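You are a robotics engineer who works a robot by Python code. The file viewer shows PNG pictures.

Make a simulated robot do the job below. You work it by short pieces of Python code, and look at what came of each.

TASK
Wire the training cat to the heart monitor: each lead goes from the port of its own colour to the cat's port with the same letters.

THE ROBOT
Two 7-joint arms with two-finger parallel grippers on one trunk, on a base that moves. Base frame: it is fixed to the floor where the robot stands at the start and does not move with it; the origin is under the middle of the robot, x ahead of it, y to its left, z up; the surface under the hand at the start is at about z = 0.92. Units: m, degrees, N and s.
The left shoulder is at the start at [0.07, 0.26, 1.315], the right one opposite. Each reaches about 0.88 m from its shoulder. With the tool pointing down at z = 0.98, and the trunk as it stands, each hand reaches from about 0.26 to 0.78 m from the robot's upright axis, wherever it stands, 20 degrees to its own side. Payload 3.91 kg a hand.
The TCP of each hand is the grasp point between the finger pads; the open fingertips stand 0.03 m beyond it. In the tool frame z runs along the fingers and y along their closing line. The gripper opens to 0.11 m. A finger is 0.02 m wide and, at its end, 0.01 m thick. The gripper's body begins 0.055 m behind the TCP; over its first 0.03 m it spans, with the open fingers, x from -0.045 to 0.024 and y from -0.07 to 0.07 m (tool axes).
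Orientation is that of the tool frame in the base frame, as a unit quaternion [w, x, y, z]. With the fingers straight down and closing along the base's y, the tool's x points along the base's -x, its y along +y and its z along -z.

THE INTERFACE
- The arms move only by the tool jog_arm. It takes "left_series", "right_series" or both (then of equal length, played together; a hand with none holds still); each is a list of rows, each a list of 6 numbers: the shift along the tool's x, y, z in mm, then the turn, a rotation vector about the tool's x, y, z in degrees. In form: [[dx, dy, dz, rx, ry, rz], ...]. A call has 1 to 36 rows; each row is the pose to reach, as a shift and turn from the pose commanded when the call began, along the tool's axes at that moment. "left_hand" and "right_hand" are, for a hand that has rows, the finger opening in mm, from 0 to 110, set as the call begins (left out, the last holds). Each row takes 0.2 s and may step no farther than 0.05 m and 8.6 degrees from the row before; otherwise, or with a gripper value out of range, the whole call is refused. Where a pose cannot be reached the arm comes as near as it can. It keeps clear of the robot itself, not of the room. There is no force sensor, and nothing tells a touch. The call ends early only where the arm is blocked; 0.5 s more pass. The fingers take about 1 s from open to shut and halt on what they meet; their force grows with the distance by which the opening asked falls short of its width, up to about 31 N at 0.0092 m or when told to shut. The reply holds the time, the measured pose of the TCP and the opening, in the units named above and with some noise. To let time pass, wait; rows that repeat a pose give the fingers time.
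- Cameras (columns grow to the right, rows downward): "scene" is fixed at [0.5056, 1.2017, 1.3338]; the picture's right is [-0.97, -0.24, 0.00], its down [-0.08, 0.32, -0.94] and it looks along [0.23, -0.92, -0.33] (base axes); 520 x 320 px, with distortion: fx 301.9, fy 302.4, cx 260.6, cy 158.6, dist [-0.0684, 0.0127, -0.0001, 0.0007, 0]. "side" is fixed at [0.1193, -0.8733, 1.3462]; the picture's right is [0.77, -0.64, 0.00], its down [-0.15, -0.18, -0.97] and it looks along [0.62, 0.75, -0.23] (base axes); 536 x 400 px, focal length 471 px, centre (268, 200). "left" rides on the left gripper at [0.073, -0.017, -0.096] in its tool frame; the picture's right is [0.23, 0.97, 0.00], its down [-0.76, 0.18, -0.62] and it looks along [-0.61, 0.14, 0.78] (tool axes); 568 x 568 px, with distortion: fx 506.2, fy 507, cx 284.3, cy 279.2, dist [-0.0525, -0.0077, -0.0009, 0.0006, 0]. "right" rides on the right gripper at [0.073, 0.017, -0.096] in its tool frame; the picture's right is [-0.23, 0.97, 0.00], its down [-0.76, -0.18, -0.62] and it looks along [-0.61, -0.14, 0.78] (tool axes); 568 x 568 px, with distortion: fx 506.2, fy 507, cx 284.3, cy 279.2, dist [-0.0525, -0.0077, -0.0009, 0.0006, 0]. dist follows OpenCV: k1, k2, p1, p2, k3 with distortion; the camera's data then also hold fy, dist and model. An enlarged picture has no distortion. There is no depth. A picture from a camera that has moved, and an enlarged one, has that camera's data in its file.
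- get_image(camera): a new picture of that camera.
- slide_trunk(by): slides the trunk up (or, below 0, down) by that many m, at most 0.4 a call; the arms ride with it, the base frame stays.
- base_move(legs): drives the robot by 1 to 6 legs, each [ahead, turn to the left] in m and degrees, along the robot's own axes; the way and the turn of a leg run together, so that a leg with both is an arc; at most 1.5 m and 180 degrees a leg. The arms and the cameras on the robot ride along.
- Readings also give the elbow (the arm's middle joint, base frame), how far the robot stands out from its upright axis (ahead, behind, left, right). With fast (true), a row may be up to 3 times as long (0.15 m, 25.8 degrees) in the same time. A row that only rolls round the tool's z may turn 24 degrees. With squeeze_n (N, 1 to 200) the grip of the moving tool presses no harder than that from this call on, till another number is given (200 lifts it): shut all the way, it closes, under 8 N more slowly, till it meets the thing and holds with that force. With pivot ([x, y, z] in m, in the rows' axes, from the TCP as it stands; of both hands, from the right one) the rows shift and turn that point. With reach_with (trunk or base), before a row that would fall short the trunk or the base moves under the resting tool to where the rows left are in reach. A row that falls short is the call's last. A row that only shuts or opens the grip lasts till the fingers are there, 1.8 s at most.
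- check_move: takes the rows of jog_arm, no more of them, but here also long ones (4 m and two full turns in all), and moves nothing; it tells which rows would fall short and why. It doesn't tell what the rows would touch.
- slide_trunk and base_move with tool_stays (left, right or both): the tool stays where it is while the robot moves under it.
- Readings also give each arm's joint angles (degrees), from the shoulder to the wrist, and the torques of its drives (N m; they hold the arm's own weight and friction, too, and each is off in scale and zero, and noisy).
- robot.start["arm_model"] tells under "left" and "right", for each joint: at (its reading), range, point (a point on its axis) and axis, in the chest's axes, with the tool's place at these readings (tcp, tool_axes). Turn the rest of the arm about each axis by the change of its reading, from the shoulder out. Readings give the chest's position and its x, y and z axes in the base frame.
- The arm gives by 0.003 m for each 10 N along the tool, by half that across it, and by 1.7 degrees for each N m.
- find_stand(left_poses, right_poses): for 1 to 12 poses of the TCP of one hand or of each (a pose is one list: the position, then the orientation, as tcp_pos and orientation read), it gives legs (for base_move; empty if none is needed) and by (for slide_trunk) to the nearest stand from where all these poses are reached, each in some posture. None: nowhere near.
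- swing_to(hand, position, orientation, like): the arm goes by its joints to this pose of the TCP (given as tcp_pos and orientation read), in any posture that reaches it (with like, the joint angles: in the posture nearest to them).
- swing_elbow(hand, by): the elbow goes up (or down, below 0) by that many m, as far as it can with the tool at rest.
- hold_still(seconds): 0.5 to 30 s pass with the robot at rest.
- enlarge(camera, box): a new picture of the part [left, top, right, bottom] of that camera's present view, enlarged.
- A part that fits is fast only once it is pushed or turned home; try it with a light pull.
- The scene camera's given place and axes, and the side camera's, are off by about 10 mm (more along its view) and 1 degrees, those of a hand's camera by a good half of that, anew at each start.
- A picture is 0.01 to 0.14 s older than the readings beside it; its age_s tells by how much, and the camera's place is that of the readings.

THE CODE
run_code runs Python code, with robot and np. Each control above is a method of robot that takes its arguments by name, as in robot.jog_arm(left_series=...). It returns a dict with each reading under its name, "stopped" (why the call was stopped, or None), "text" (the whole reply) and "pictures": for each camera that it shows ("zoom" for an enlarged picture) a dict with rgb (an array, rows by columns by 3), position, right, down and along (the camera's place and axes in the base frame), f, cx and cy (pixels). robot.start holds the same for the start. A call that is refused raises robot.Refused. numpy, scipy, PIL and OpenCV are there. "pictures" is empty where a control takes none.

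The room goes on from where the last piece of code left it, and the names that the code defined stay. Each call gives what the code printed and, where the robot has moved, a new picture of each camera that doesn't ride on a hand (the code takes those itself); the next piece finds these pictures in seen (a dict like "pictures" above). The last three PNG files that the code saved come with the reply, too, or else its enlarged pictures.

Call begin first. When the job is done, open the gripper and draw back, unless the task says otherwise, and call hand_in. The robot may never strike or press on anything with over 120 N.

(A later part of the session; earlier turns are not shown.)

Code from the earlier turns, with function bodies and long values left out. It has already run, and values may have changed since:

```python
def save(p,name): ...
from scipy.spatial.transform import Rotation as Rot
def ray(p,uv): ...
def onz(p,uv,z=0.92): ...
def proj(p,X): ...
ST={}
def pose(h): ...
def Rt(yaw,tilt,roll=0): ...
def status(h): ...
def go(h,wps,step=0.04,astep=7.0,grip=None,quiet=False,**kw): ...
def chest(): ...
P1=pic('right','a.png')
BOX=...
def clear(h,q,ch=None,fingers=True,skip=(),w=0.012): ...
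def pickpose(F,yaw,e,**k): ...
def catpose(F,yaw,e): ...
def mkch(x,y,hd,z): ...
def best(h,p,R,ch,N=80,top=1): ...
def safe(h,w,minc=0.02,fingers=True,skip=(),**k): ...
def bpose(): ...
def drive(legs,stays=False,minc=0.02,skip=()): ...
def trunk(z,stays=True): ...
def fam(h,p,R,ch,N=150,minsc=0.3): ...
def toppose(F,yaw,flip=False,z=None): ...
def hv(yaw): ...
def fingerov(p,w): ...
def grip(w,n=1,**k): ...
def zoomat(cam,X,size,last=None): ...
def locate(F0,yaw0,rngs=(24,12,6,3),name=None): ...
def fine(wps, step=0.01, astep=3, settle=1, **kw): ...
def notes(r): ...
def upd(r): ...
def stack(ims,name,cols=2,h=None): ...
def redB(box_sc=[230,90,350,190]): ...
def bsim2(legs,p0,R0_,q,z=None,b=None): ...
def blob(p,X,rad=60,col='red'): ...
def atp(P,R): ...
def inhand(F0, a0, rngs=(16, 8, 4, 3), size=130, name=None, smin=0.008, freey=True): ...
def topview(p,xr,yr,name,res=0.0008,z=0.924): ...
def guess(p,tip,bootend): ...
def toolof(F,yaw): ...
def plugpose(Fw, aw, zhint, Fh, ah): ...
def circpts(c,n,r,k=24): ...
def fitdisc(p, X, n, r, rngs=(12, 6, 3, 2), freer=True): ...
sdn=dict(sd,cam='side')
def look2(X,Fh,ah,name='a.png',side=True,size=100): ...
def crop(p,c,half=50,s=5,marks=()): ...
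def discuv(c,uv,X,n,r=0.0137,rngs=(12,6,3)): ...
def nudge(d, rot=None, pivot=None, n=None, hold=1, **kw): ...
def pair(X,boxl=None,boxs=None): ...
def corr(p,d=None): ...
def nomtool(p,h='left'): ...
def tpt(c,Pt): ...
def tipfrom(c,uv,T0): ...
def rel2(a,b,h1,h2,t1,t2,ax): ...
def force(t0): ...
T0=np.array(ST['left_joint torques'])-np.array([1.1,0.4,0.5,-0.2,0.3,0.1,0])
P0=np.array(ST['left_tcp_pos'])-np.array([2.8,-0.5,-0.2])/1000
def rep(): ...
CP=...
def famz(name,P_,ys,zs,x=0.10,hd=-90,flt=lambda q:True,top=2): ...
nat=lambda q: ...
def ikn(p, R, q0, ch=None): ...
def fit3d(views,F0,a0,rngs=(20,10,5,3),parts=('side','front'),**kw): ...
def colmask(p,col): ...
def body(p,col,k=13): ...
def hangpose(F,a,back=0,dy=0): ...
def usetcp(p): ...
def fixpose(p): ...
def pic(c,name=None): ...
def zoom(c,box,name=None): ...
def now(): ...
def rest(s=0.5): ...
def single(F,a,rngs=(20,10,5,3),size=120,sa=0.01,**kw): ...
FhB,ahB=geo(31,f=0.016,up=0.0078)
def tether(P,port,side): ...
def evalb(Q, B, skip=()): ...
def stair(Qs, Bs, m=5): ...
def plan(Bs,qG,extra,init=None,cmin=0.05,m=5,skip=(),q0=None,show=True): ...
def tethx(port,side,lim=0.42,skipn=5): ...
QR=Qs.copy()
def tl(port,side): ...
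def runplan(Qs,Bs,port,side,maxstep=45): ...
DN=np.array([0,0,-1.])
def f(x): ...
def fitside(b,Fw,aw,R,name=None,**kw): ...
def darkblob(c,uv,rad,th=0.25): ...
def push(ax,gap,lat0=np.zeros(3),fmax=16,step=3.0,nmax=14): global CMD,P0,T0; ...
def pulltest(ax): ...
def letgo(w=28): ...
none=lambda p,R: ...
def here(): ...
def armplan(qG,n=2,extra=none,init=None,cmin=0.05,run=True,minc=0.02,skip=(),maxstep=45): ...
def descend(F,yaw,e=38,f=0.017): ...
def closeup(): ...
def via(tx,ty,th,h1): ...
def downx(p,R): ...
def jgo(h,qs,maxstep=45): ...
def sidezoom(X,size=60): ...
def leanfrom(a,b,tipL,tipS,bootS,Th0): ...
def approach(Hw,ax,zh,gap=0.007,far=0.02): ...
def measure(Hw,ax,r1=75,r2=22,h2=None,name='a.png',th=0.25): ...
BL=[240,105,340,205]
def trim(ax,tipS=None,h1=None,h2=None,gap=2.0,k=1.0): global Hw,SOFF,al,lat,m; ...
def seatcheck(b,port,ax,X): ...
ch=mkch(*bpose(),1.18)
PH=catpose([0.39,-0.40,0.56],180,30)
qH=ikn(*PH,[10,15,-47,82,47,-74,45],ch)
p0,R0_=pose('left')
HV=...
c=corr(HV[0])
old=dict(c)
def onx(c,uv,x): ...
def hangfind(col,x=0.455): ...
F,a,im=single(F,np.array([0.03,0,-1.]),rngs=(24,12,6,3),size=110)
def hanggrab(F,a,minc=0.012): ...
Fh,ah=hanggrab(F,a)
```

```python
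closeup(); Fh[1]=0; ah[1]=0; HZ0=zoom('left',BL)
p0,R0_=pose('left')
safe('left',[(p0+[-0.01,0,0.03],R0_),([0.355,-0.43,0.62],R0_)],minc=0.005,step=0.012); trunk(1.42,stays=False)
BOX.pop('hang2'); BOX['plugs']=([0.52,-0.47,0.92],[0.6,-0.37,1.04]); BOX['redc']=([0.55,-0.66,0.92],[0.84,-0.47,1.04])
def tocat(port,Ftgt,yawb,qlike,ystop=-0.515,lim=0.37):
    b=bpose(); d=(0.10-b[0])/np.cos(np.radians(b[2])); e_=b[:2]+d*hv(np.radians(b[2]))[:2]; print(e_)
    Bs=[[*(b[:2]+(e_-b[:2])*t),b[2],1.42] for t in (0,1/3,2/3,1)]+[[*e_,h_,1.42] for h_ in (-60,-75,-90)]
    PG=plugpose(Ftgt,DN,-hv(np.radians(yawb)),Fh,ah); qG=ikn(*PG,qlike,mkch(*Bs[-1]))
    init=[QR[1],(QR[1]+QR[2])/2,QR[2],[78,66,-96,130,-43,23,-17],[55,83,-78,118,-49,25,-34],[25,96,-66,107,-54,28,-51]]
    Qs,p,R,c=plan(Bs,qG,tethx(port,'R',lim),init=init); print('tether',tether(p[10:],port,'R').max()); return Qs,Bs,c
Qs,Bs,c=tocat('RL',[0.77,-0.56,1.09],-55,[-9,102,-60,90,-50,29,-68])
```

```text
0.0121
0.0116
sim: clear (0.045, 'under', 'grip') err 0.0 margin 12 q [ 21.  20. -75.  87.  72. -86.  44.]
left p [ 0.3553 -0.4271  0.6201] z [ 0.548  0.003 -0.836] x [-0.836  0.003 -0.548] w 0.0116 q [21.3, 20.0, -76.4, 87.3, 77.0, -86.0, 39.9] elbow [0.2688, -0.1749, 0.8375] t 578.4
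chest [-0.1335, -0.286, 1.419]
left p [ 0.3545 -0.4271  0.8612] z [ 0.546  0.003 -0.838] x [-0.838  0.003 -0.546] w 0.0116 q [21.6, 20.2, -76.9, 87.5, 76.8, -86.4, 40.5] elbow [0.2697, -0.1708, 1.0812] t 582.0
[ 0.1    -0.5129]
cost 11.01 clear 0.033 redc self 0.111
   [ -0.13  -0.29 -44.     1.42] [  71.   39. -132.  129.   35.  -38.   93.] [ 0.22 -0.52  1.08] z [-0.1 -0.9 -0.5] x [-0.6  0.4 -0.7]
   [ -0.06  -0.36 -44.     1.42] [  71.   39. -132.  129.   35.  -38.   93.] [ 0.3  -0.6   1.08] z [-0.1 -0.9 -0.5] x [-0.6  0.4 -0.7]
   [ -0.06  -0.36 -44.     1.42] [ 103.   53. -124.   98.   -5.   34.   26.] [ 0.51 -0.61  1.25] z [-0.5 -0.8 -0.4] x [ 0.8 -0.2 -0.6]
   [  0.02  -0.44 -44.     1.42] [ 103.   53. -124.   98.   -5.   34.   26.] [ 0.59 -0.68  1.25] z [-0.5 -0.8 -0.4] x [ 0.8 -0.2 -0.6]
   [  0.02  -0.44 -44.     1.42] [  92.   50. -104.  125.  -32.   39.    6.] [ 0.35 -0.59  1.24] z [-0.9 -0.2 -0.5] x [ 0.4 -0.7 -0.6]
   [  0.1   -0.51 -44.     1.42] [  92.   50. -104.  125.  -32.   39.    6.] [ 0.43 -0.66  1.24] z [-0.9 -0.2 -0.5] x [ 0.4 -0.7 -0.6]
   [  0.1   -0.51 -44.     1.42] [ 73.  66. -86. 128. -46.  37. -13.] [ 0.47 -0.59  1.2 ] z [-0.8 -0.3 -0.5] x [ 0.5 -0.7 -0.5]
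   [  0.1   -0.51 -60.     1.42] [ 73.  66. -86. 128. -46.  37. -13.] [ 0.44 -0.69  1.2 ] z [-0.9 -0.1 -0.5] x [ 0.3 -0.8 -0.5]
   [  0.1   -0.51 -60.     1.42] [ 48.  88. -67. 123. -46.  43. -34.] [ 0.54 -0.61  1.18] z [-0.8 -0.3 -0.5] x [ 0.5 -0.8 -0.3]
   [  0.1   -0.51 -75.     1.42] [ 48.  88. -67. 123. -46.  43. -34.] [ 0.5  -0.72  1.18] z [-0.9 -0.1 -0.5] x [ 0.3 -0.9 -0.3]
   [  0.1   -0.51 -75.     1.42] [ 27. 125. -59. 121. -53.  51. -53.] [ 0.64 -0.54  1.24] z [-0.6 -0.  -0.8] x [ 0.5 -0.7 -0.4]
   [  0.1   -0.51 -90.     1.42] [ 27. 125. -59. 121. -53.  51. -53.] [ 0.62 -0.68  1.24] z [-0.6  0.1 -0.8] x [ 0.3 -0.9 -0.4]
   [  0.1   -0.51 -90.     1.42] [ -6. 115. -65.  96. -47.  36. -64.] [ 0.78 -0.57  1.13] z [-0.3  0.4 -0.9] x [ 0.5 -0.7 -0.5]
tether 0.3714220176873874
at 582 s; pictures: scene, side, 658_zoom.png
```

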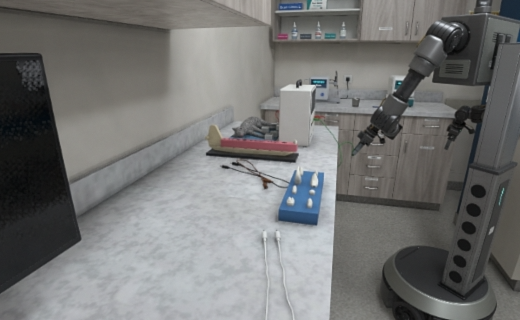

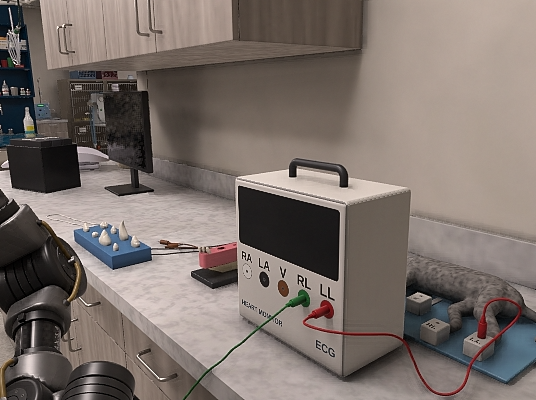

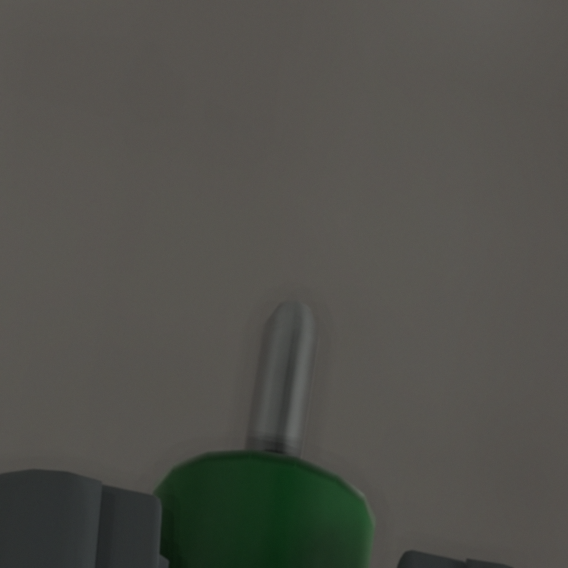

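```python
ims=[]
jgo('left',[Qs[1]],30); ims.append(pic('side')); print(tl('RL','R'))
stack([ims[0],zoom('scene',[290,80,440,200])],'a.png',2,380)
```

```text
left p [ 0.2191 -0.5256  1.0842] z [-0.113 -0.878 -0.466] x [-0.572  0.441 -0.692] w 0.0116 q [68.3, 40.5, -126.6, 129.7, 29.8, -38.8, 93.0] elbow [0.4522, -0.1772, 1.2881] t 585.2
0.371
at 586 s; pictures: scene, side, a.png
```

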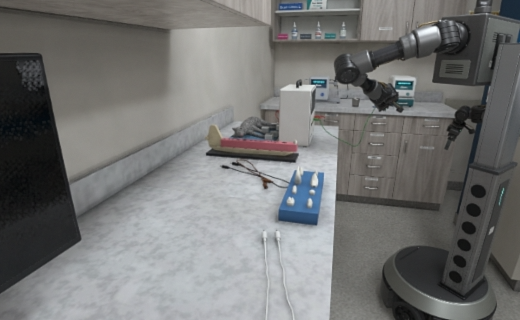

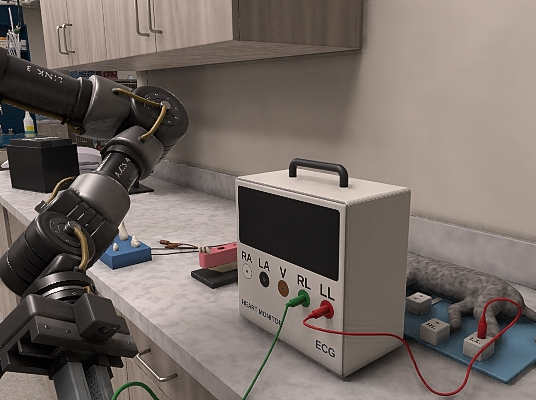

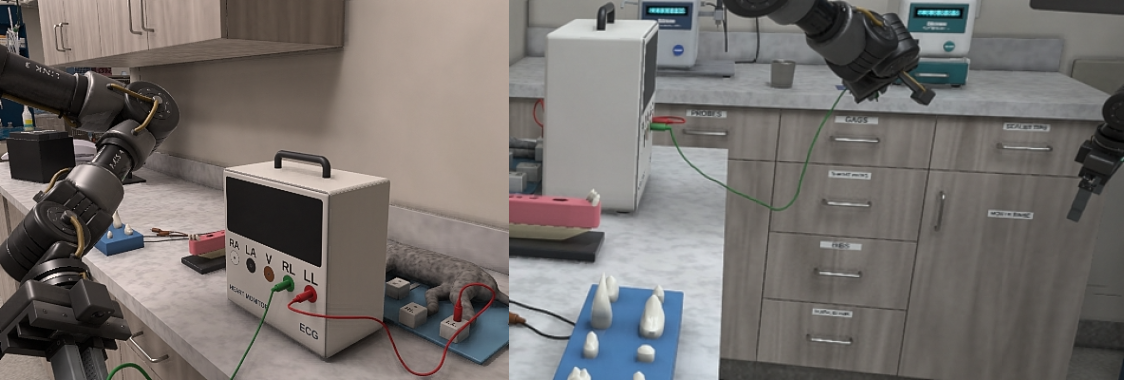

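```python
def runplan(Qs,Bs,port,side,k0=0,k1=None,maxstep=35,skipfirst=False):
    global IMS; IMS=[]
    for k in range(k0,len(Bs) if k1 is None else k1):
        if not(skipfirst and k==k0) and not jgo('left',[Qs[k+1]],maxstep): return False
        if k+1<len(Bs):
            b=bpose(); n=np.array(Bs[k+1]); turn=abs(n[2]-Bs[k][2])>1
            leg=[0,float(n[2]-b[2])] if turn else [float((n[:2]-b[:2])@hv(np.radians(b[2]))[:2]),0]
            if not drive([leg],minc=0.012): return False
        if port: print('   tether',tl(port,side))
        IMS.append(pic('side'))
    return True
import io,contextlib
def quiet(f,*a,**k):
    s=io.StringIO()
    with contextlib.redirect_stdout(s): r=f(*a,**k)
    L=s.getvalue().split('\n'); print('\n'.join(L[-8:] if not r else [l for l in L if '>>' in l or 'STOP' in l or 'tether' in l])); status('left'); print('base',bpose()); return r
ok=quiet(runplan,Qs,Bs,'RL','R',skipfirst=True); stack([IMS[1],IMS[3],IMS[5]],'a.png',3,280)
```

```text
tether 0.345
   tether 0.374
   tether 0.373
   tether 0.367
   tether 0.367
   tether 0.367
   tether 0.332
left p [ 0.7812 -0.5751  1.12  ] z [-0.3    0.418 -0.857] x [ 0.494 -0.701 -0.515] w 0.0116 q [-6.3, 115.0, -64.6, 96.0, -47.1, 36.6, -64.0] elbow [0.7151, -0.6127, 1.5451] t 610.4
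base [  0.1014  -0.5161 -89.9   ]
at 611 s; pictures: scene, side, a.png
```

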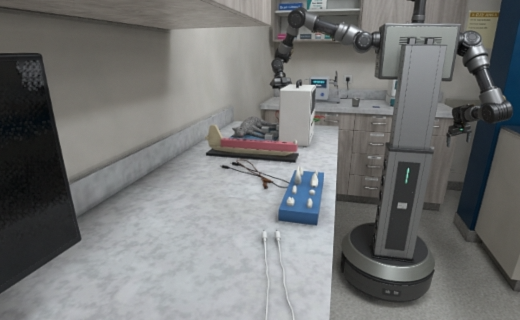

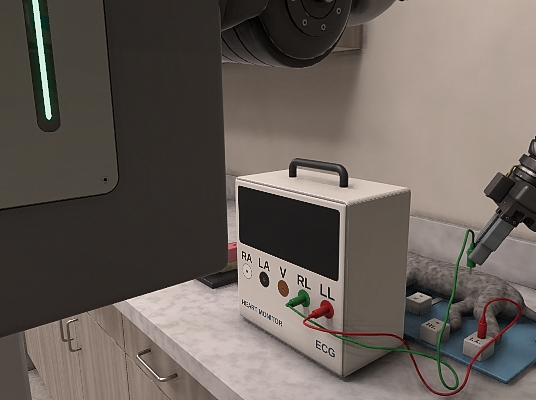

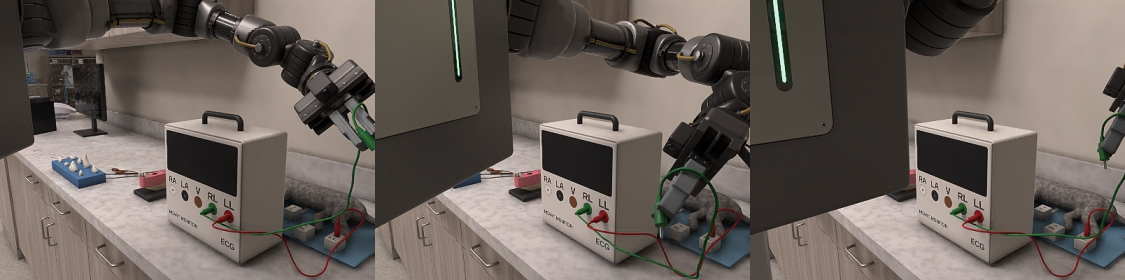

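```python
CP['RL']=np.array([0.800,-0.499,0.956]); CP['V']=np.array([0.869,-0.426,0.956]); ZHc=-hv(np.radians(-45))
safe('left',[plugpose(CP['RL']+[0.0,-0.01,0.11],DN,ZHc,Fh,ah),plugpose(CP['RL']+[0,0,0.04],DN,ZHc,Fh,ah)],step=0.012,astep=3,minc=0.015,skip=('redc',)); rest(1)
a=zoom('left',BL); b=zoom('side',sidezoom(tpt(a,Fh),72)); stack([a,b],'a.png',2,400); save(b,'b.png'); print(proj(corr(b),[tpt(a,Fh+ah*0.014),tpt(a,Fh-ah*0.036)]))
```

```text
sim: clear (0.045, 'legs', 'grip') err 0.0 margin 34 q [ -3. 101. -80.  78. -38.  41. -63.]
left p [ 0.8124 -0.5089  1.0326] z [-0.36   0.366 -0.858] x [ 0.608 -0.606 -0.513] w 0.0116 q [-2.2, 101.8, -80.7, 79.3, -37.0, 40.6, -62.0] elbow [0.7387, -0.5895, 1.4611] t 615.2
[[267.1898 253.959 ]
 [280.7721  49.197 ]]
at 616 s; pictures: scene, side, a.png, b.png
```

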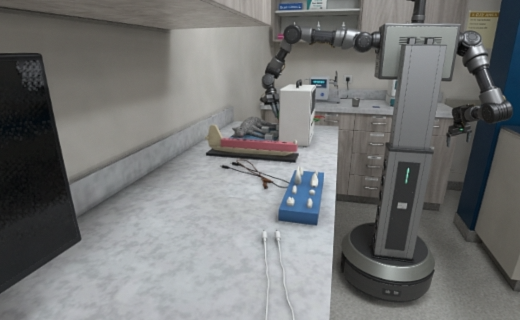

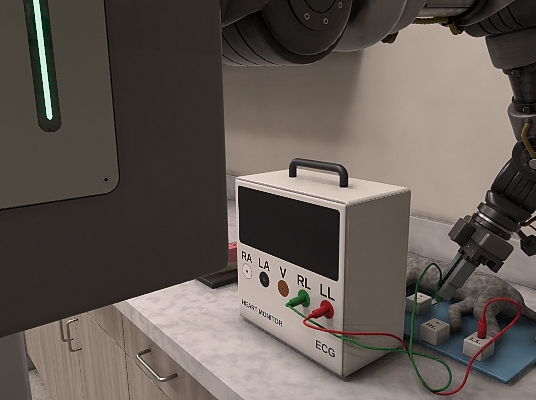

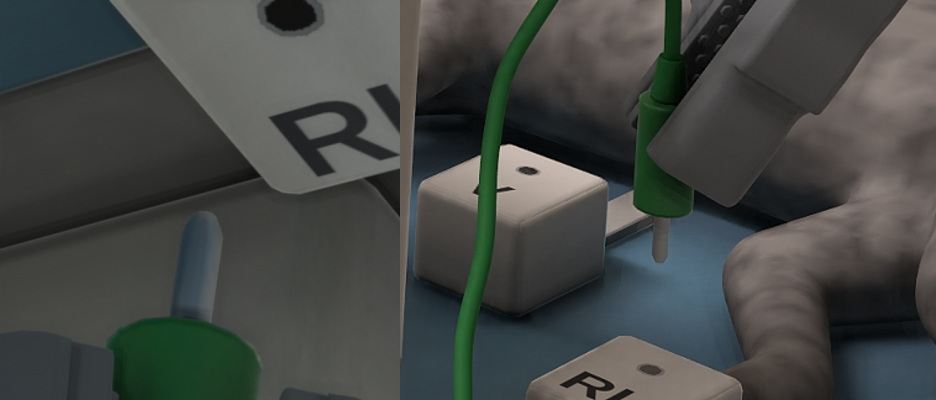

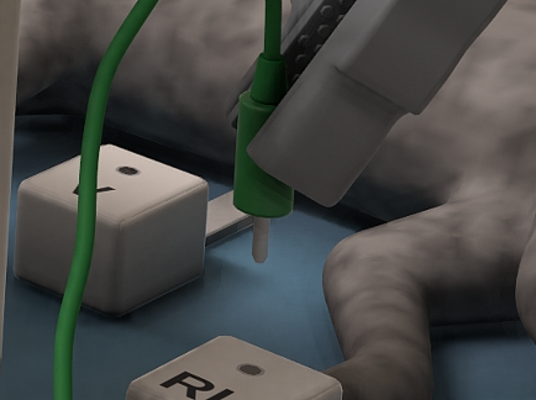

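```python
Th,ah,SOFF=leanfrom(a,b,(287.3,308.5),(260.3,261.5),(271.5,57),Fh+ah*0.014); Fh=Th-ah*0.014; SOFF=SOFF*72/60
a=corr(a);b=corr(b); al,lat=rel2(a,b,(412,17),(250,370),(287.3,308.5),(260.3,261.5),DN); Hw=tpt(a,Th)+(DN*al+lat)/1000; print(Hw)
BS=sidezoom(Hw+[0,0,0.008])
def measure(Hw,ax,r1=75,r2=22,h2=None,name='a.png',th=0.25):
    a,b=pair(None,BL,BS); t1=proj(a,tpt(a,Th))[0]; t2=proj(b,tpt(a,Th))[0]+SOFF
    h1=darkblob(a,proj(a,Hw)[0],r1,th)[0]; h2=darkblob(b,proj(b,Hw)[0]+(SOFF if ax[2]<-0.5 else 0),r2,0.33)[0] if h2 is None else np.array(h2); print('own tip',t1.round(1),'hole',h1.round(1),'| side tip',t2.round(1),'hole',h2.round(1))
    stack([crop(a,(t1+h1)/2,100,2.2,[h1,t1]),crop(b,(h2+t2)/2,50,4.4,[h2,t2])],name)
    return (a,b,h1,h2,t1,t2),rel2(a,b,h1,h2,t1,t2,ax)
if approach(Hw,DN,ZHc,gap=0.006,far=0.008): m,(al,lat)=measure(Hw,DN); print(ST['left_elbow'])
```

```text
Th [11.8 -0.1 51.8] triangulated [11.1  0.3 53.9] skew 0.33
length 50.0 angle 31.6
hole-tip: along 24.51 lateral [-5.17 -2.36  0.  ] skew 0.05 0.33
[ 0.7961 -0.4993  0.9571]
sim: clear (0.015, 'cat', 'grip') err 0.0 margin 44 q [ -3.  95. -78.  73. -40.  40. -64.]
fine err mm [ 0.9  1.6 -0.1] deg [-0.28  0.19  0.12] w 0.0116
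own tip [287.3 308.5] hole [327.4 222.9] | side tip [254.  215.4] hole [255.1 247.6]
hole-tip: along 6.08 lateral [-0.87 -1.31  0.  ] skew 0.1 0.34
[0.7417, -0.5887, 1.4428]
at 618 s; pictures: scene, side, a.png
```

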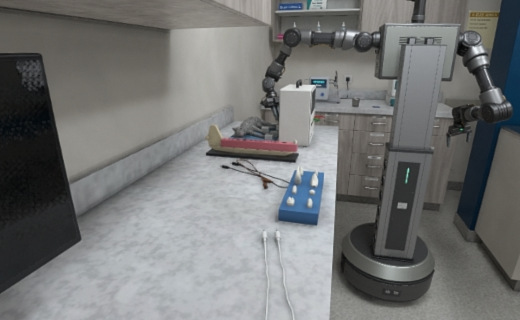

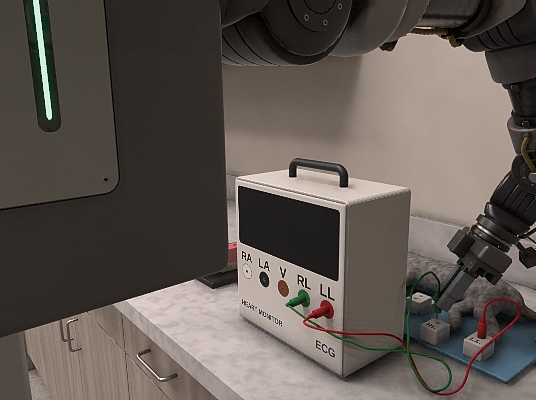

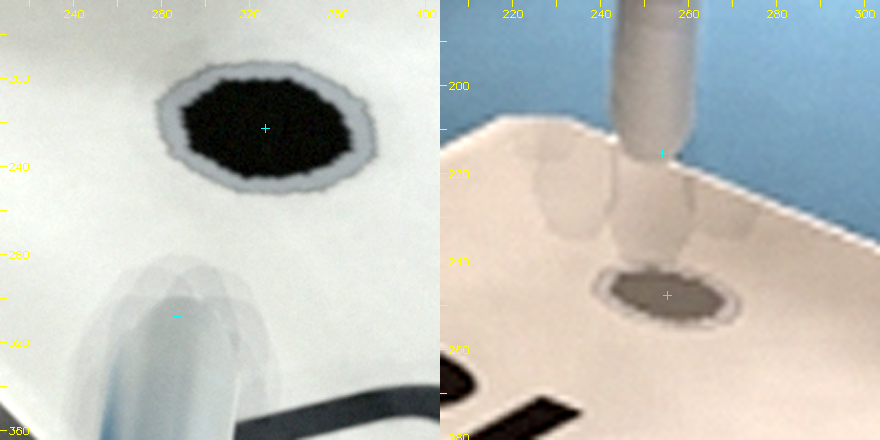

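```python
al,lat=rel2(m[0],m[1],m[2],m[3],m[4],(251.5,215),DN)
REF2=dict(a=m[0],H=tpt(m[0],Th)+(DN*al+lat)/1000,h1=m[2],wide=zoom('left',[190,50,430,290]),Th=Th.copy())
trim(DN,tipS=(251.5,215)); save(REF2['wide'],'b.png')
```

```text
hole-tip: along 5.99 lateral [-0.65 -1.59  0.  ] skew 0.1 0.19
hole-tip: along 5.99 lateral [-0.65 -1.59  0.  ] skew 0.1 0.19
nudge [-0.6 -1.6 -4. ] read [-1.6 -1.4 -3.3] dtorque [-0.1 -0.1  0.4  0.  -0.1 -0.  -0. ] w 0.0116
own tip [287.3 308.5] hole [285.6 257.4] | side tip [253.9 234.9] hole [255.1 247.6]
hole-tip: along 3.02 lateral [0.87 0.02 0.  ] skew 0.13 0.19
at 619 s; pictures: scene, side, a.png, b.png
```

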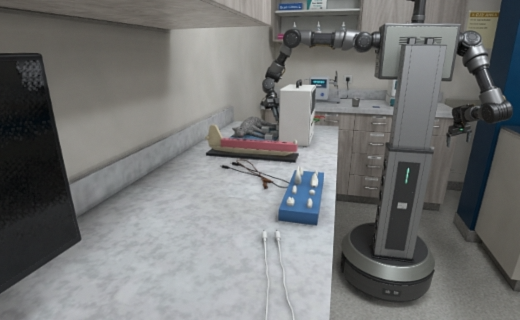

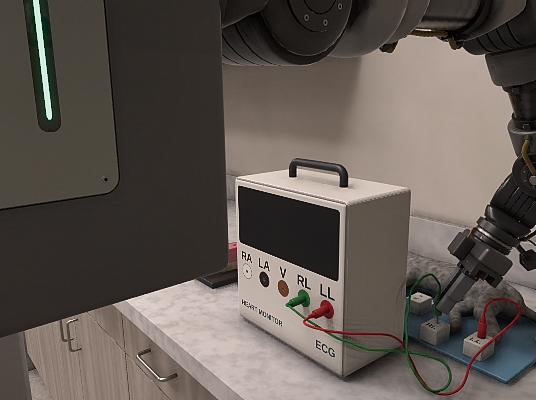

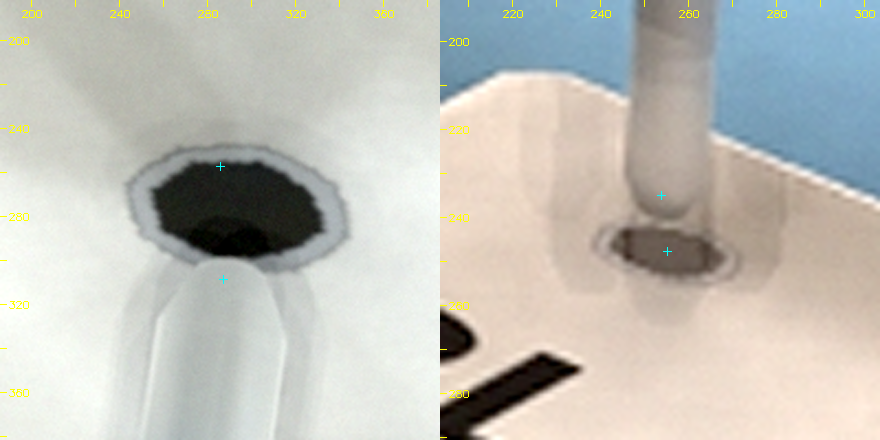

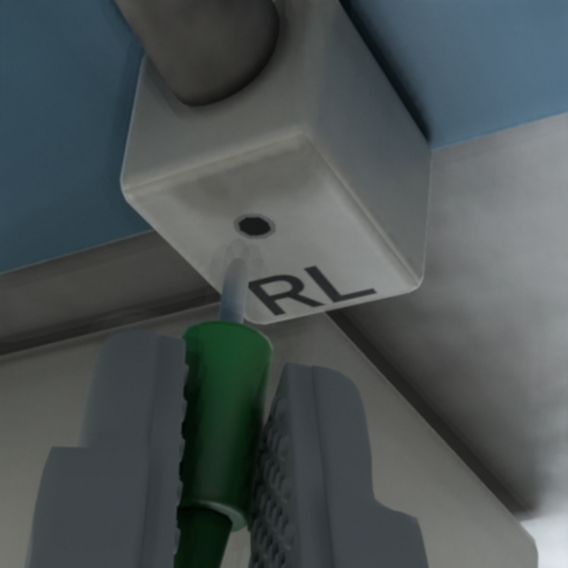

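```python
def push(ax,gap,lat0=np.zeros(3),fmax=15,step=3.0,nmax=14):
    global T0,P0,CMD
    rest(); T0=np.array(ST['left_joint torques']); rest(); T0=(T0+np.array(ST['left_joint torques']))/2
    tip=lambda:(pose('left')[0]+pose('left')[1]@Fh)*1000
    P0=tip()+lat0; CMD=0; last=0; stall=0; log=[]
    for i in range(nmax):
        d=tip()-P0; la=d-ax*(d@ax); R=now()[1]; v=ax*step-np.clip(la*(0.7 if i==0 else 0.3),-0.6,0.6)
        upd(robot.jog_arm(left_series=[[float(x) for x in np.r_[R.T@v*k/3,0,0,0]] for k in (1,2,3,3)])); CMD+=step
        d=tip()-P0; dep=d@ax-gap; Fo=force(T0); log.append('%.1fmm/%.0fN'%(dep,Fo@ax))
        stall=stall+1 if dep-last<0.5 else 0; last=dep; res=None
        if dep>12.2 and stall>=1 and Fo@ax>9: res=True
        elif Fo@ax>fmax or (dep<1.5 and stall>=2 and Fo@ax>4) or dep>17: res=False
        if res is not None: break
    print(' '.join(log),'lat',(d-ax*(d@ax)).round(1),'w',ST['left_gripper_width'],'elbow',ST['left_elbow'],res); return res
al,lat=rel2(m[0],m[1],(293.5,276.3),m[3],m[4],(254.8,238),DN)
ok=push(DN,al,lat); a,b=pair(None,BL,BS)
if ok and pulltest(DN): letgo()
stack([a,b,zoom('side',[400,260,520,350])],'a.png',3,330)
```

```text
hole-tip: along 2.06 lateral [ 0.14 -0.18  0.  ] skew 0.37 0.46
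2.3mm/1N 4.0mm/2N 6.5mm/2N 8.2mm/5N 9.5mm/6N 12.8mm/6N 14.6mm/11N 14.6mm/13N lat [-0.8 -1.1  0. ] w 0.0116 elbow [0.7425, -0.589, 1.4193] True
back 4.4 moved 0.0 F 6.5
back 6.6 moved 0.0 F 3.4
back 8.1 moved -0.0 F 1.5
back 9.3 moved -0.0 F -1.1
back 10.5 moved -0.1 F -2.9
at 637 s; pictures: scene, side, a.png
```

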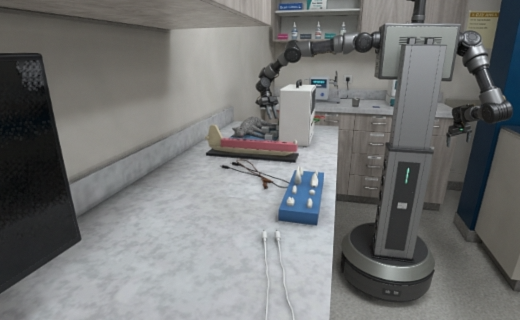

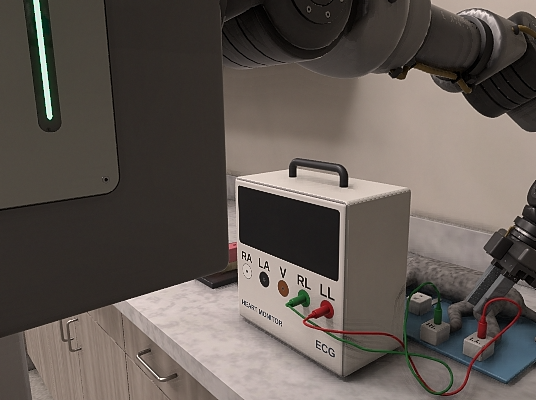

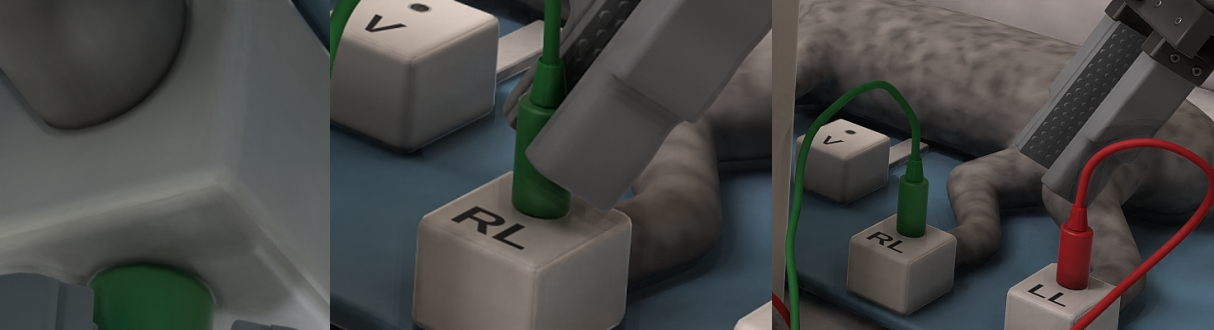

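```python
for z in (0.96,0.97): print('body edges',onz(P1,(350,22),z),onz(P1,(350,95),z),'head',onz(P1,(210,85),z))
c=corr(sdn)
for uv in [(420,256),(445,264),(470,269)]:
    o,v=ray(c,uv); print([ (o+v*(x-o[0])/v[0]).round(3) for x in (0.96,0.98,1.0)])
BOX['redc']=([0.55,-0.66,0.92],[0.84,-0.47,1.035])
QT=[88,22,-88,105,-15,-30,-30]
def leavecat():
    q=np.array(ST['left_joint angles']); p0,R0_=pose('left')
    q1=ikn(p0+[0.0,0,0.07],R0_,q); 
    if q1 is None or not jgo('left',[q1]): return False
    return armplan(QT,2,minc=0.025)
if leavecat(): quiet(drive,[[-0.33,0],[0,30],[-0.26,0],[0,22]],minc=0.03)
```

```text
body edges [ 1.0004 -0.438   0.96  ] [ 0.9271 -0.4245  0.96  ] head [ 0.9706 -0.2821  0.96  ]
body edges [ 0.9961 -0.4373  0.97  ] [ 0.9241 -0.424   0.97  ] head [ 0.9668 -0.2843  0.97  ]
[array([ 0.96 , -0.358,  0.994]), array([ 0.98 , -0.345,  0.985]), array([ 1.   , -0.333,  0.977])]
[array([ 0.96 , -0.415,  0.992]), array([ 0.98 , -0.404,  0.983]), array([ 1.   , -0.393,  0.975])]
[array([ 0.96 , -0.466,  0.997]), array([ 0.98 , -0.457,  0.988]), array([ 1.   , -0.447,  0.98 ])]
left p [ 0.8475 -0.5531  1.0819] z [-0.372  0.369 -0.852] x [ 0.601 -0.604 -0.524] w 0.0277 q [3.5, 99.3, -67.3, 64.0, -69.0, 43.1, -82.9] elbow [0.7401, -0.5932, 1.4462] t 639.2
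cost 2.14 clear 0.02 redc self 0.228
    [  4.  99. -67.  64. -69.  43. -83.] [ 0.85 -0.55  1.08]
    [ 14. 117. -43.  57. -53.  23. -85.] [ 1.04 -0.75  1.34]
    [ 42.  67. -56.  76. -34.   2. -67.] [ 0.65 -1.11  1.04]
    [ 88.  22. -88. 105. -15. -30. -30.] [ 0.03 -1.13  1.35]
NOT MOVED
at 639 s; pictures: scene, side
```

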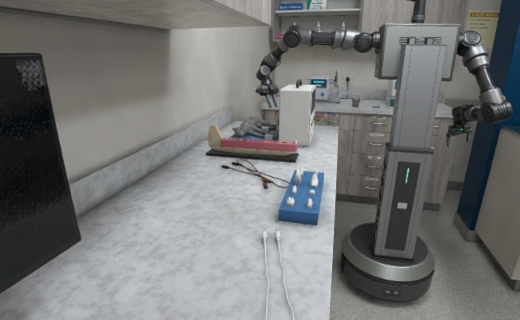

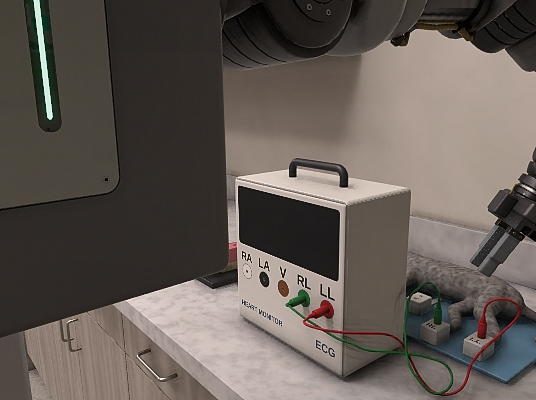

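```python
BOX['cat']=([0.92,-0.62,0.92],[1.01,-0.24,0.993])
high=lambda p,R:np.r_[np.maximum(0,1.14-p[:,2])/0.02,np.maximum(0,p[:,0]-0.9)/0.02]
def leavecat(dz=0.15):
    for i in range(2):
        q=np.array(ST['left_joint angles']); p0,R0_=pose('left')
        q1=ikn(p0+[-0.005,0,dz/2],Rot.from_rotvec(R0_[:,1]*np.radians(6)).as_matrix()@R0_,q)
        if q1 is None or not jgo('left',[q1]): return False
    return armplan(QT,2,extra=high,minc=0.03)
if leavecat(0.09): quiet(drive,[[-0.33,0],[0,30],[-0.26,0],[0,22]],minc=0.03)
```

```text
left p [ 0.8428 -0.5538  1.1279] z [-0.311  0.304 -0.9  ] x [ 0.634 -0.639 -0.435] w 0.0277 q [14.9, 110.3, -77.4, 78.0, -59.8, 41.0, -74.2] elbow [0.7265, -0.5627, 1.5165] t 640.3
left p [ 0.8359 -0.5537  1.1732] z [-0.242  0.234 -0.942] x [ 0.661 -0.671 -0.336] w 0.0277 q [21.2, 119.5, -79.3, 87.0, -57.0, 38.6, -71.0] elbow [0.7033, -0.5304, 1.5634] t 641.4
cost 1.17 clear 0.054 redc self 0.228
    [ 21. 120. -79.  87. -57.  39. -71.] [ 0.84 -0.55  1.18]
    [ 51. 106. -70.  88. -41.  17. -57.] [ 0.85 -0.87  1.18]
    [ 70.  64. -78.  97. -28.  -6. -44.] [ 0.48 -1.17  1.18]
    [ 88.  22. -88. 105. -15. -30. -30.] [ 0.03 -1.13  1.35]
left p [ 0.0276 -1.1278  1.3471] z [-0.775 -0.596 -0.21 ] x [ 0.401 -0.72   0.566] w 0.0277 q [87.4, 22.2, -88.1, 105.1, -14.4, -30.2, -30.8] elbow [0.4752, -0.9442, 1.3993] t 647.8

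left p [ 0.4083 -0.4054  1.3464] z [-0.    -0.977 -0.211] x [ 0.815 -0.123  0.567] w 0.0277 q [87.3, 22.2, -87.9, 105.1, -14.5, -30.1, -30.9] elbow [0.5387, 0.0627, 1.3985] t 654.2
base [ -0.03     0.0299 -37.5   ]
at 654 s; pictures: scene, side
```

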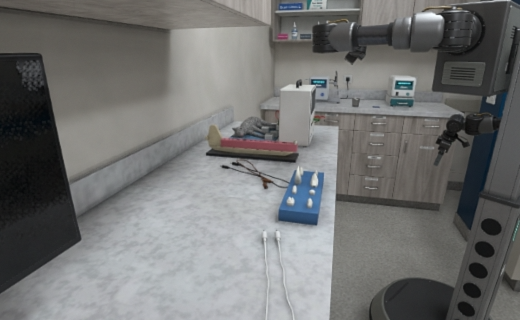

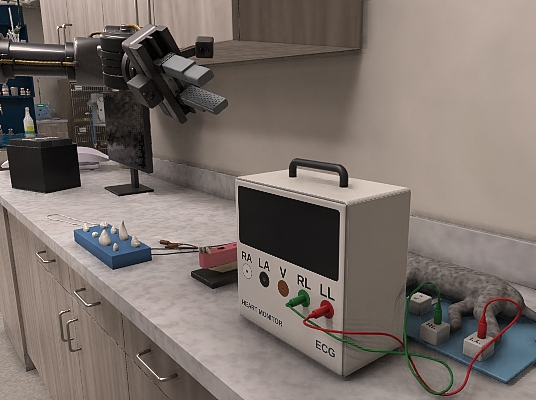

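```python
qv=ikn(np.array([0.66,0.22,1.19]),Rt(-15,42),[80,79,-88,119,-57,-45,-39]); print(qv)
if qv is not None and quiet(armplan,qv,1):
    grip(110,n=3); rest(); PV=pic('left'); im=topview(PV,(0.58,0.95),(0.0,0.42),'b.png',res=0.0007); save(PV,'a.png')
```

```text
[ 81.9936  94.8341 -86.6616 125.6885 -56.8449 -34.298  -46.2972]

left p [0.6604 0.2218 1.1885] z [ 0.647 -0.177 -0.742] x [ 0.716 -0.195  0.67 ] w 0.0277 q [82.8, 95.0, -87.5, 126.0, -56.6, -34.4, -46.6] elbow [0.4115, 0.4972, 1.4178] t 658.4
base [ -0.03     0.0299 -37.5   ]
at 660 s; pictures: scene, side, b.png, a.png
```

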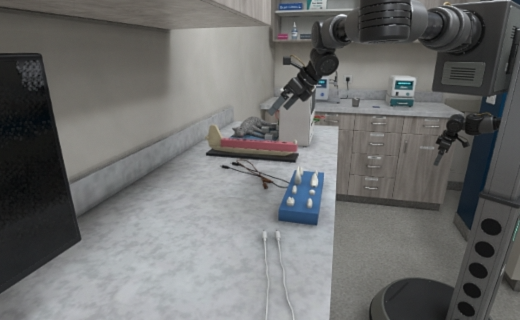

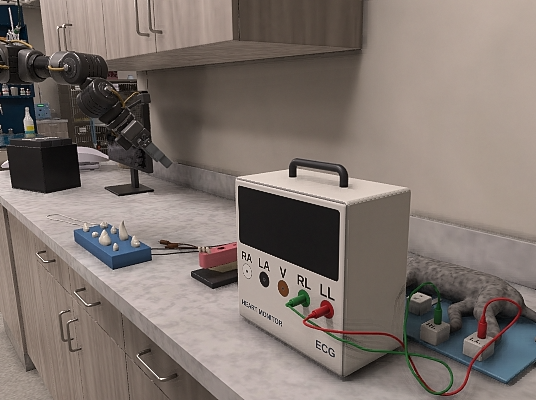

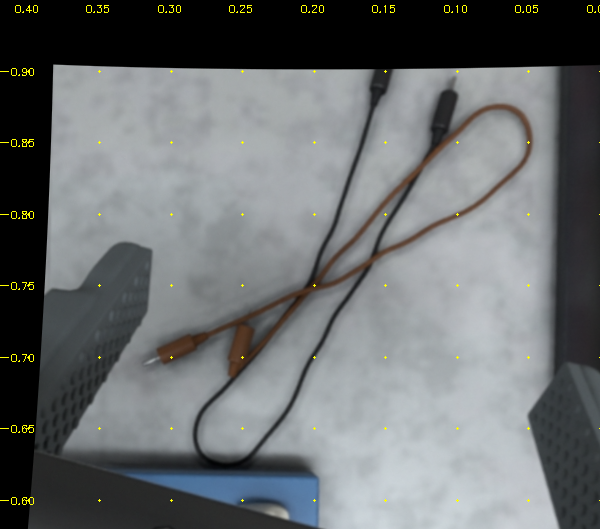

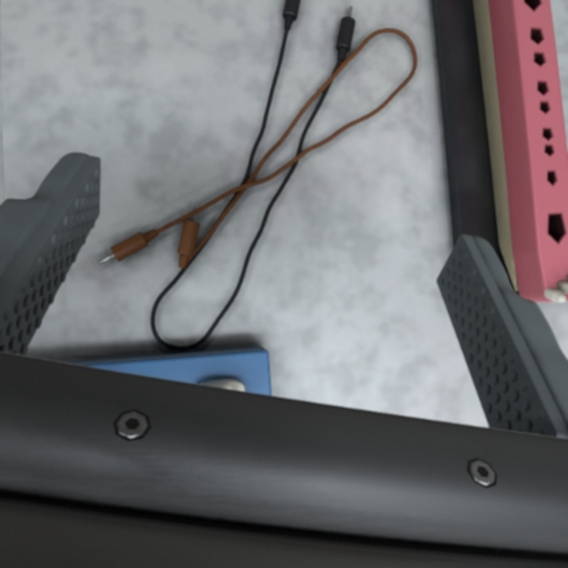

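```python
Z=zoom('left',[120,170,260,310],'a.png')
F,yaw=guess(PV,(193,210),(184,268)); print(F,yaw)
pp,R=toppose(F,yaw)
for z in (1.25,1.33,1.42):
    for P_ in [(pp,R),toppose([0.86,0.33,0.926],-35),pickpose([0.86,0.33,0.926],-35,35)]:
        o=best('left',*P_,mkch(*bpose(),z),100,top=100); print(z,[x for x in o if x!=-1 and x[3][2]<0 and x[3][0]>20][:1])
```

```text
[0.717  0.2492 0.926 ] -13.174351510848005
1.25 [(0.69, 14, 0.093, [112.0, 69.0, -131.0, 81.0, -70.0, 11.0, -55.0], [0.51, 0.38, 1.29])]
1.25 []
1.25 [(0.24, 60, 0.014, [29.0, 87.0, -64.0, 68.0, -0.0, 18.0, -90.0], [0.44, 0.47, 1.22])]
1.33 [(1.12, 22, 0.093, [94.0, 68.0, -125.0, 76.0, -61.0, 9.0, -56.0], [0.52, 0.36, 1.33])]
1.33 []
1.33 [(0.24, 54, 0.014, [24.0, 77.0, -63.0, 56.0, 5.0, 21.0, -93.0], [0.45, 0.45, 1.23])]
1.42 [(1.48, 30, 0.093, [76.0, 62.0, -117.0, 65.0, -51.0, 9.0, -58.0], [0.53, 0.33, 1.36])]
1.42 []
1.42 [(0.48, 13, 0.029, [29.0, 55.0, -30.0, 15.0, -29.0, 34.0, -140.0], [0.47, 0.35, 1.23])]
at 660 s; pictures: a.png
```

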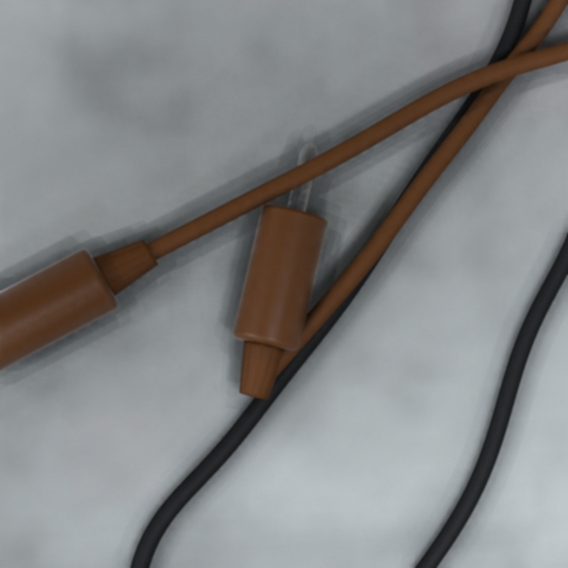

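```python
F,yaw=guess(PV,(99,262),(158,232)); print(F,yaw)
F,yaw,im=locate(F,yaw,rngs=(24,12,6,3))
for e in (35,42):
    PK=pickpose(F,yaw,e); out=[]
    for x in (-0.05,0.03,0.11):
        for y in (-0.4,-0.3,-0.2,-0.1):
            for hd in (-60,-45,-25):
                for z in (1.3,1.42):
                    o=best('left',*PK,mkch(x,y,hd,z),40,top=40); o=[b for b in o if b!=-1 and b[3][2]<10 and b[3][0]>10 and b[3][1]<100]
                    if o: out.append((o[0][0],(x,y,hd,z),o[0][1:]))
    out.sort(key=lambda o:-o[0]); print(e)
    for o in out[:4]: print('  ',o)
```

```text
[0.7006 0.307  0.926 ] 113.37358789675758
plug [0.7    0.3076 0.9263] 114.5 res 0.29
35
   (1.23, (0.11, -0.3, -25, 1.42), (25, 0.074, [28.0, 49.0, -14.0, 32.0, -48.0, -90.0, -19.0], [0.53, 0.1, 1.21]))
   (0.94, (0.11, -0.4, -25, 1.3), (22, 0.057, [25.0, 61.0, 1.0, 38.0, -56.0, -93.0, -27.0], [0.52, 0.06, 1.15]))
   (0.88, (0.03, -0.3, -25, 1.3), (19, 0.053, [48.0, 51.0, -21.0, 25.0, -44.0, -96.0, -32.0], [0.51, 0.08, 1.16]))
   (0.83, (-0.05, -0.2, -45, 1.3), (19, 0.05, [30.0, 62.0, 1.0, 23.0, -35.0, -96.0, -38.0], [0.5, 0.09, 1.16]))
42
   (1.25, (0.11, -0.3, -25, 1.42), (26, 0.075, [23.0, 50.0, -2.0, 38.0, -53.0, -89.0, -19.0], [0.52, 0.11, 1.21]))
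   (1.23, (0.03, -0.2, -60, 1.42), (28, 0.074, [21.0, 69.0, -119.0, 31.0, -51.0, 31.0, 63.0], [0.61, 0.0, 1.26]))
   (1.2, (0.11, -0.3, -45, 1.42), (24, 0.091, [35.0, 72.0, -112.0, 41.0, -60.0, 7.0, 52.0], [0.64, 0.03, 1.29]))
   (1.09, (0.11, -0.4, -45, 1.3), (22, 0.066, [26.0, 85.0, -98.0, 37.0, -62.0, 9.0, 33.0], [0.62, -0.02, 1.24]))
at 660 s; pictures: 750_zoom.png
```

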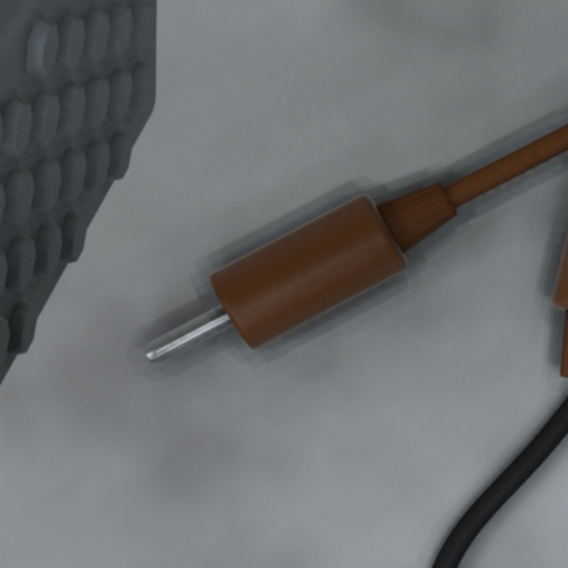

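```python
grip(26,n=3); FB,yB=F.copy(),yaw
if quiet(armplan,QT,1):
    if quiet(drive,via(0.06,-0.22,-60,-72)[:3],minc=0.025):
        PK=pickpose(FB,yB,40,f=0.0175); fam('left',*PK,chest(),minsc=0.7); print('hover')
        fam('left',*pickpose(FB+[0,0,0.06],yB,40),chest(),minsc=0.7)
```

```text
left p [ 0.4072 -0.4056  1.3497] z [-0.003 -0.977 -0.213] x [ 0.815 -0.126  0.566] w 0.0263 q [86.8, 21.9, -86.3, 105.1, -16.1, -30.3, -30.9] elbow [0.5388, 0.065, 1.3954] t 666.1
base [ -0.03     0.0299 -37.5   ]

left p [ 0.2725 -0.7564  1.3501] z [-0.383 -0.899 -0.214] x [ 0.7   -0.433  0.568] w 0.0263 q [86.7, 22.0, -86.2, 105.2, -16.2, -30.3, -30.9] elbow [0.5738, -0.3774, 1.3952] t 671.0
base [  0.0358  -0.1883 -60.2   ]
   (1.35, 27, 0.081, [-25.0, 52.0, 53.0, 36.0, -57.0, -86.0, -15.0], [0.53, 0.1, 1.21])
   (1.14, 26, 0.068, [26.0, 71.0, -121.0, 38.0, -54.0, 26.0, 65.0], [0.63, 0.01, 1.27])
   (0.92, 18, 0.071, [14.0, 69.0, -94.0, 26.0, -66.0, 18.0, 49.0], [0.61, 0.01, 1.25])
   (0.87, 20, 0.052, [-26.0, 43.0, 58.0, 50.0, -25.0, -95.0, -46.0], [0.49, 0.1, 1.17])
   (0.84, 23, 0.051, [-19.0, 42.0, 43.0, 44.0, 43.0, -92.0, -103.0], [0.5, 0.07, 1.16])
   (0.76, 15, 0.078, [155.0, 129.0, -126.0, 37.0, -55.0, -87.0, -16.0], [0.53, 0.1, 1.21])
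   (0.74, 15, 0.106, [-15.0, 63.0, 16.0, 17.0, -69.0, -57.0, 6.0], [0.59, 0.06, 1.25])
   (0.72, 19, 0.043, [-25.0, 41.0, 50.0, 52.0, 12.0, -96.0, -76.0], [0.48, 0.09, 1.16])
hover
   (1.02, 20, 0.067, [43.0, 53.0, 125.0, 55.0, 55.0, 20.0, 152.0], [0.64, -0.07, 1.25])
   (0.97, 20, 0.058, [27.0, 83.0, -105.0, 51.0, -64.0, 13.0, 58.0], [0.63, 0.04, 1.34])
at 671 s; pictures: scene, side
```

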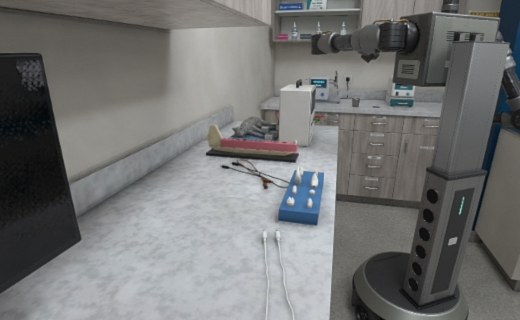

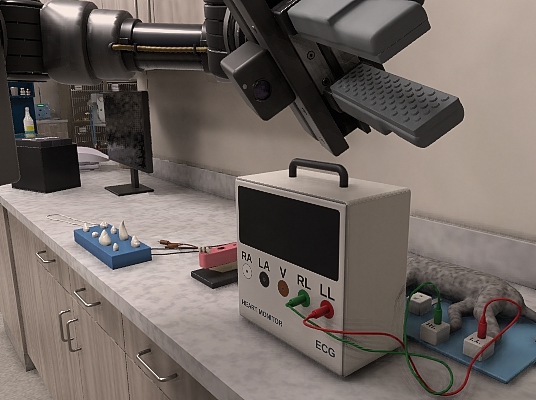

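```python
qG=ikn(*pickpose(FB+[0,0,0.06],yB,40),[27,80,-110,50,-60,16,60]); print(qG)
if armplan(qG,3,minc=0.03,maxstep=30):
    rest(); F,yaw,im=locate(FB,yB,rngs=(50,24,12,6,3)); stack([im,pic('left')],'a.png',2,450); print(clear('left',ST['left_joint angles']))
```

```text
[  30.0109   83.2055 -109.5338   50.9952  -63.5796   13.6373   58.8778]
cost 3.63 clear 0.041 teeth self 0.233
    [ 87.  22. -86. 105. -16. -30. -31.] [ 0.27 -0.76  1.35]
    [ 74.  47. -68. 106. -39. -71.  -5.] [ 0.68 -0.63  1.31]
    [ 50.  71. -36.  89. -57. -86.  20.] [ 0.95 -0.28  1.3 ]
    [ 30.  80. -53.  50. -66. -70.  42.] [0.95 0.12 1.14]
    [  30.   83. -110.   51.  -64.   14.   59.] [0.71 0.28 1.01]
left p [0.7138 0.2776 1.0113] z [-0.316  0.697 -0.643] x [-0.266  0.586  0.766] w 0.0263 q [26.3, 83.9, -104.2, 51.1, -64.6, 12.4, 57.9] elbow [0.6318, 0.0423, 1.3505] t 683.6
plug [0.6974 0.3055 0.9263] 120.7 res 0.65
(0.044, 'teeth', 'grip')
at 684 s; pictures: scene, side, a.png
```

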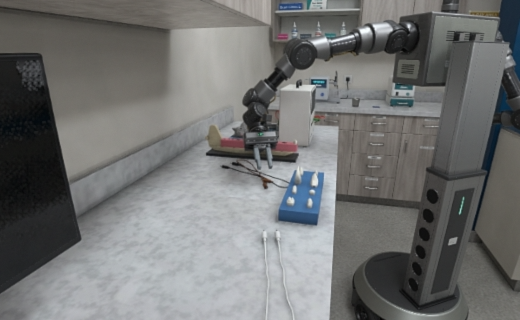

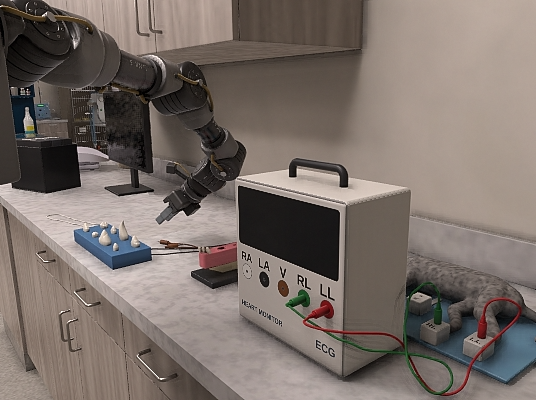

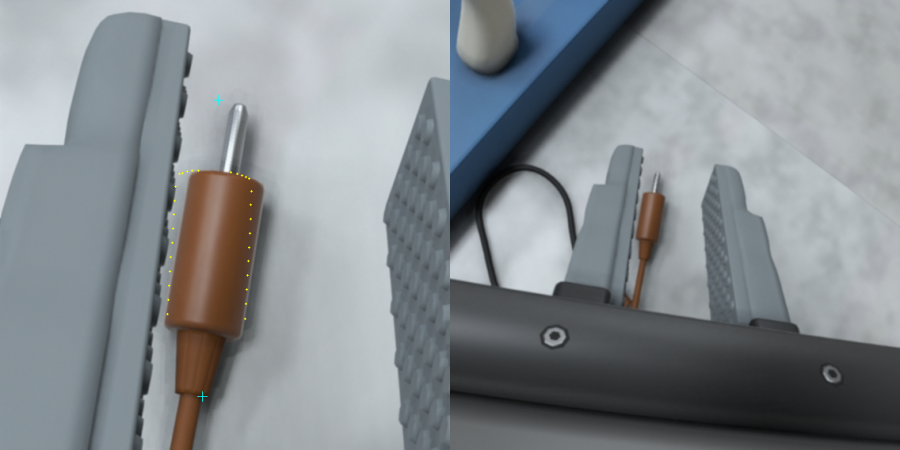

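```python
F,yaw,im=locate(FB,yB,rngs=(14,8,4,3))
if abs(yaw-yB)<3:
    F,yaw,im2=descend(F,yaw,40,0.0178); stack([im,im2],'a.png',2,400); print(clear('left',ST['left_joint angles'],skip=('counter',)))
```

```text
plug [0.6995 0.3065 0.9263] 113.7 res 0.63
fine err mm [-1.5  0.4 -1. ] deg [-0.14  0.04  0.26] w 0.0263
fine err mm [ 1.4 -1.   0.4] deg [ 0.41  0.11 -0.24] w 0.0263
plug [0.6998 0.3069 0.9263] 112.8 res 0.42
ahead of corner 19.3 side 0.7 up 5.1 dyaw -0.6
(0.03, 'teeth', 'grip')
at 688 s; pictures: scene, side, a.png
```

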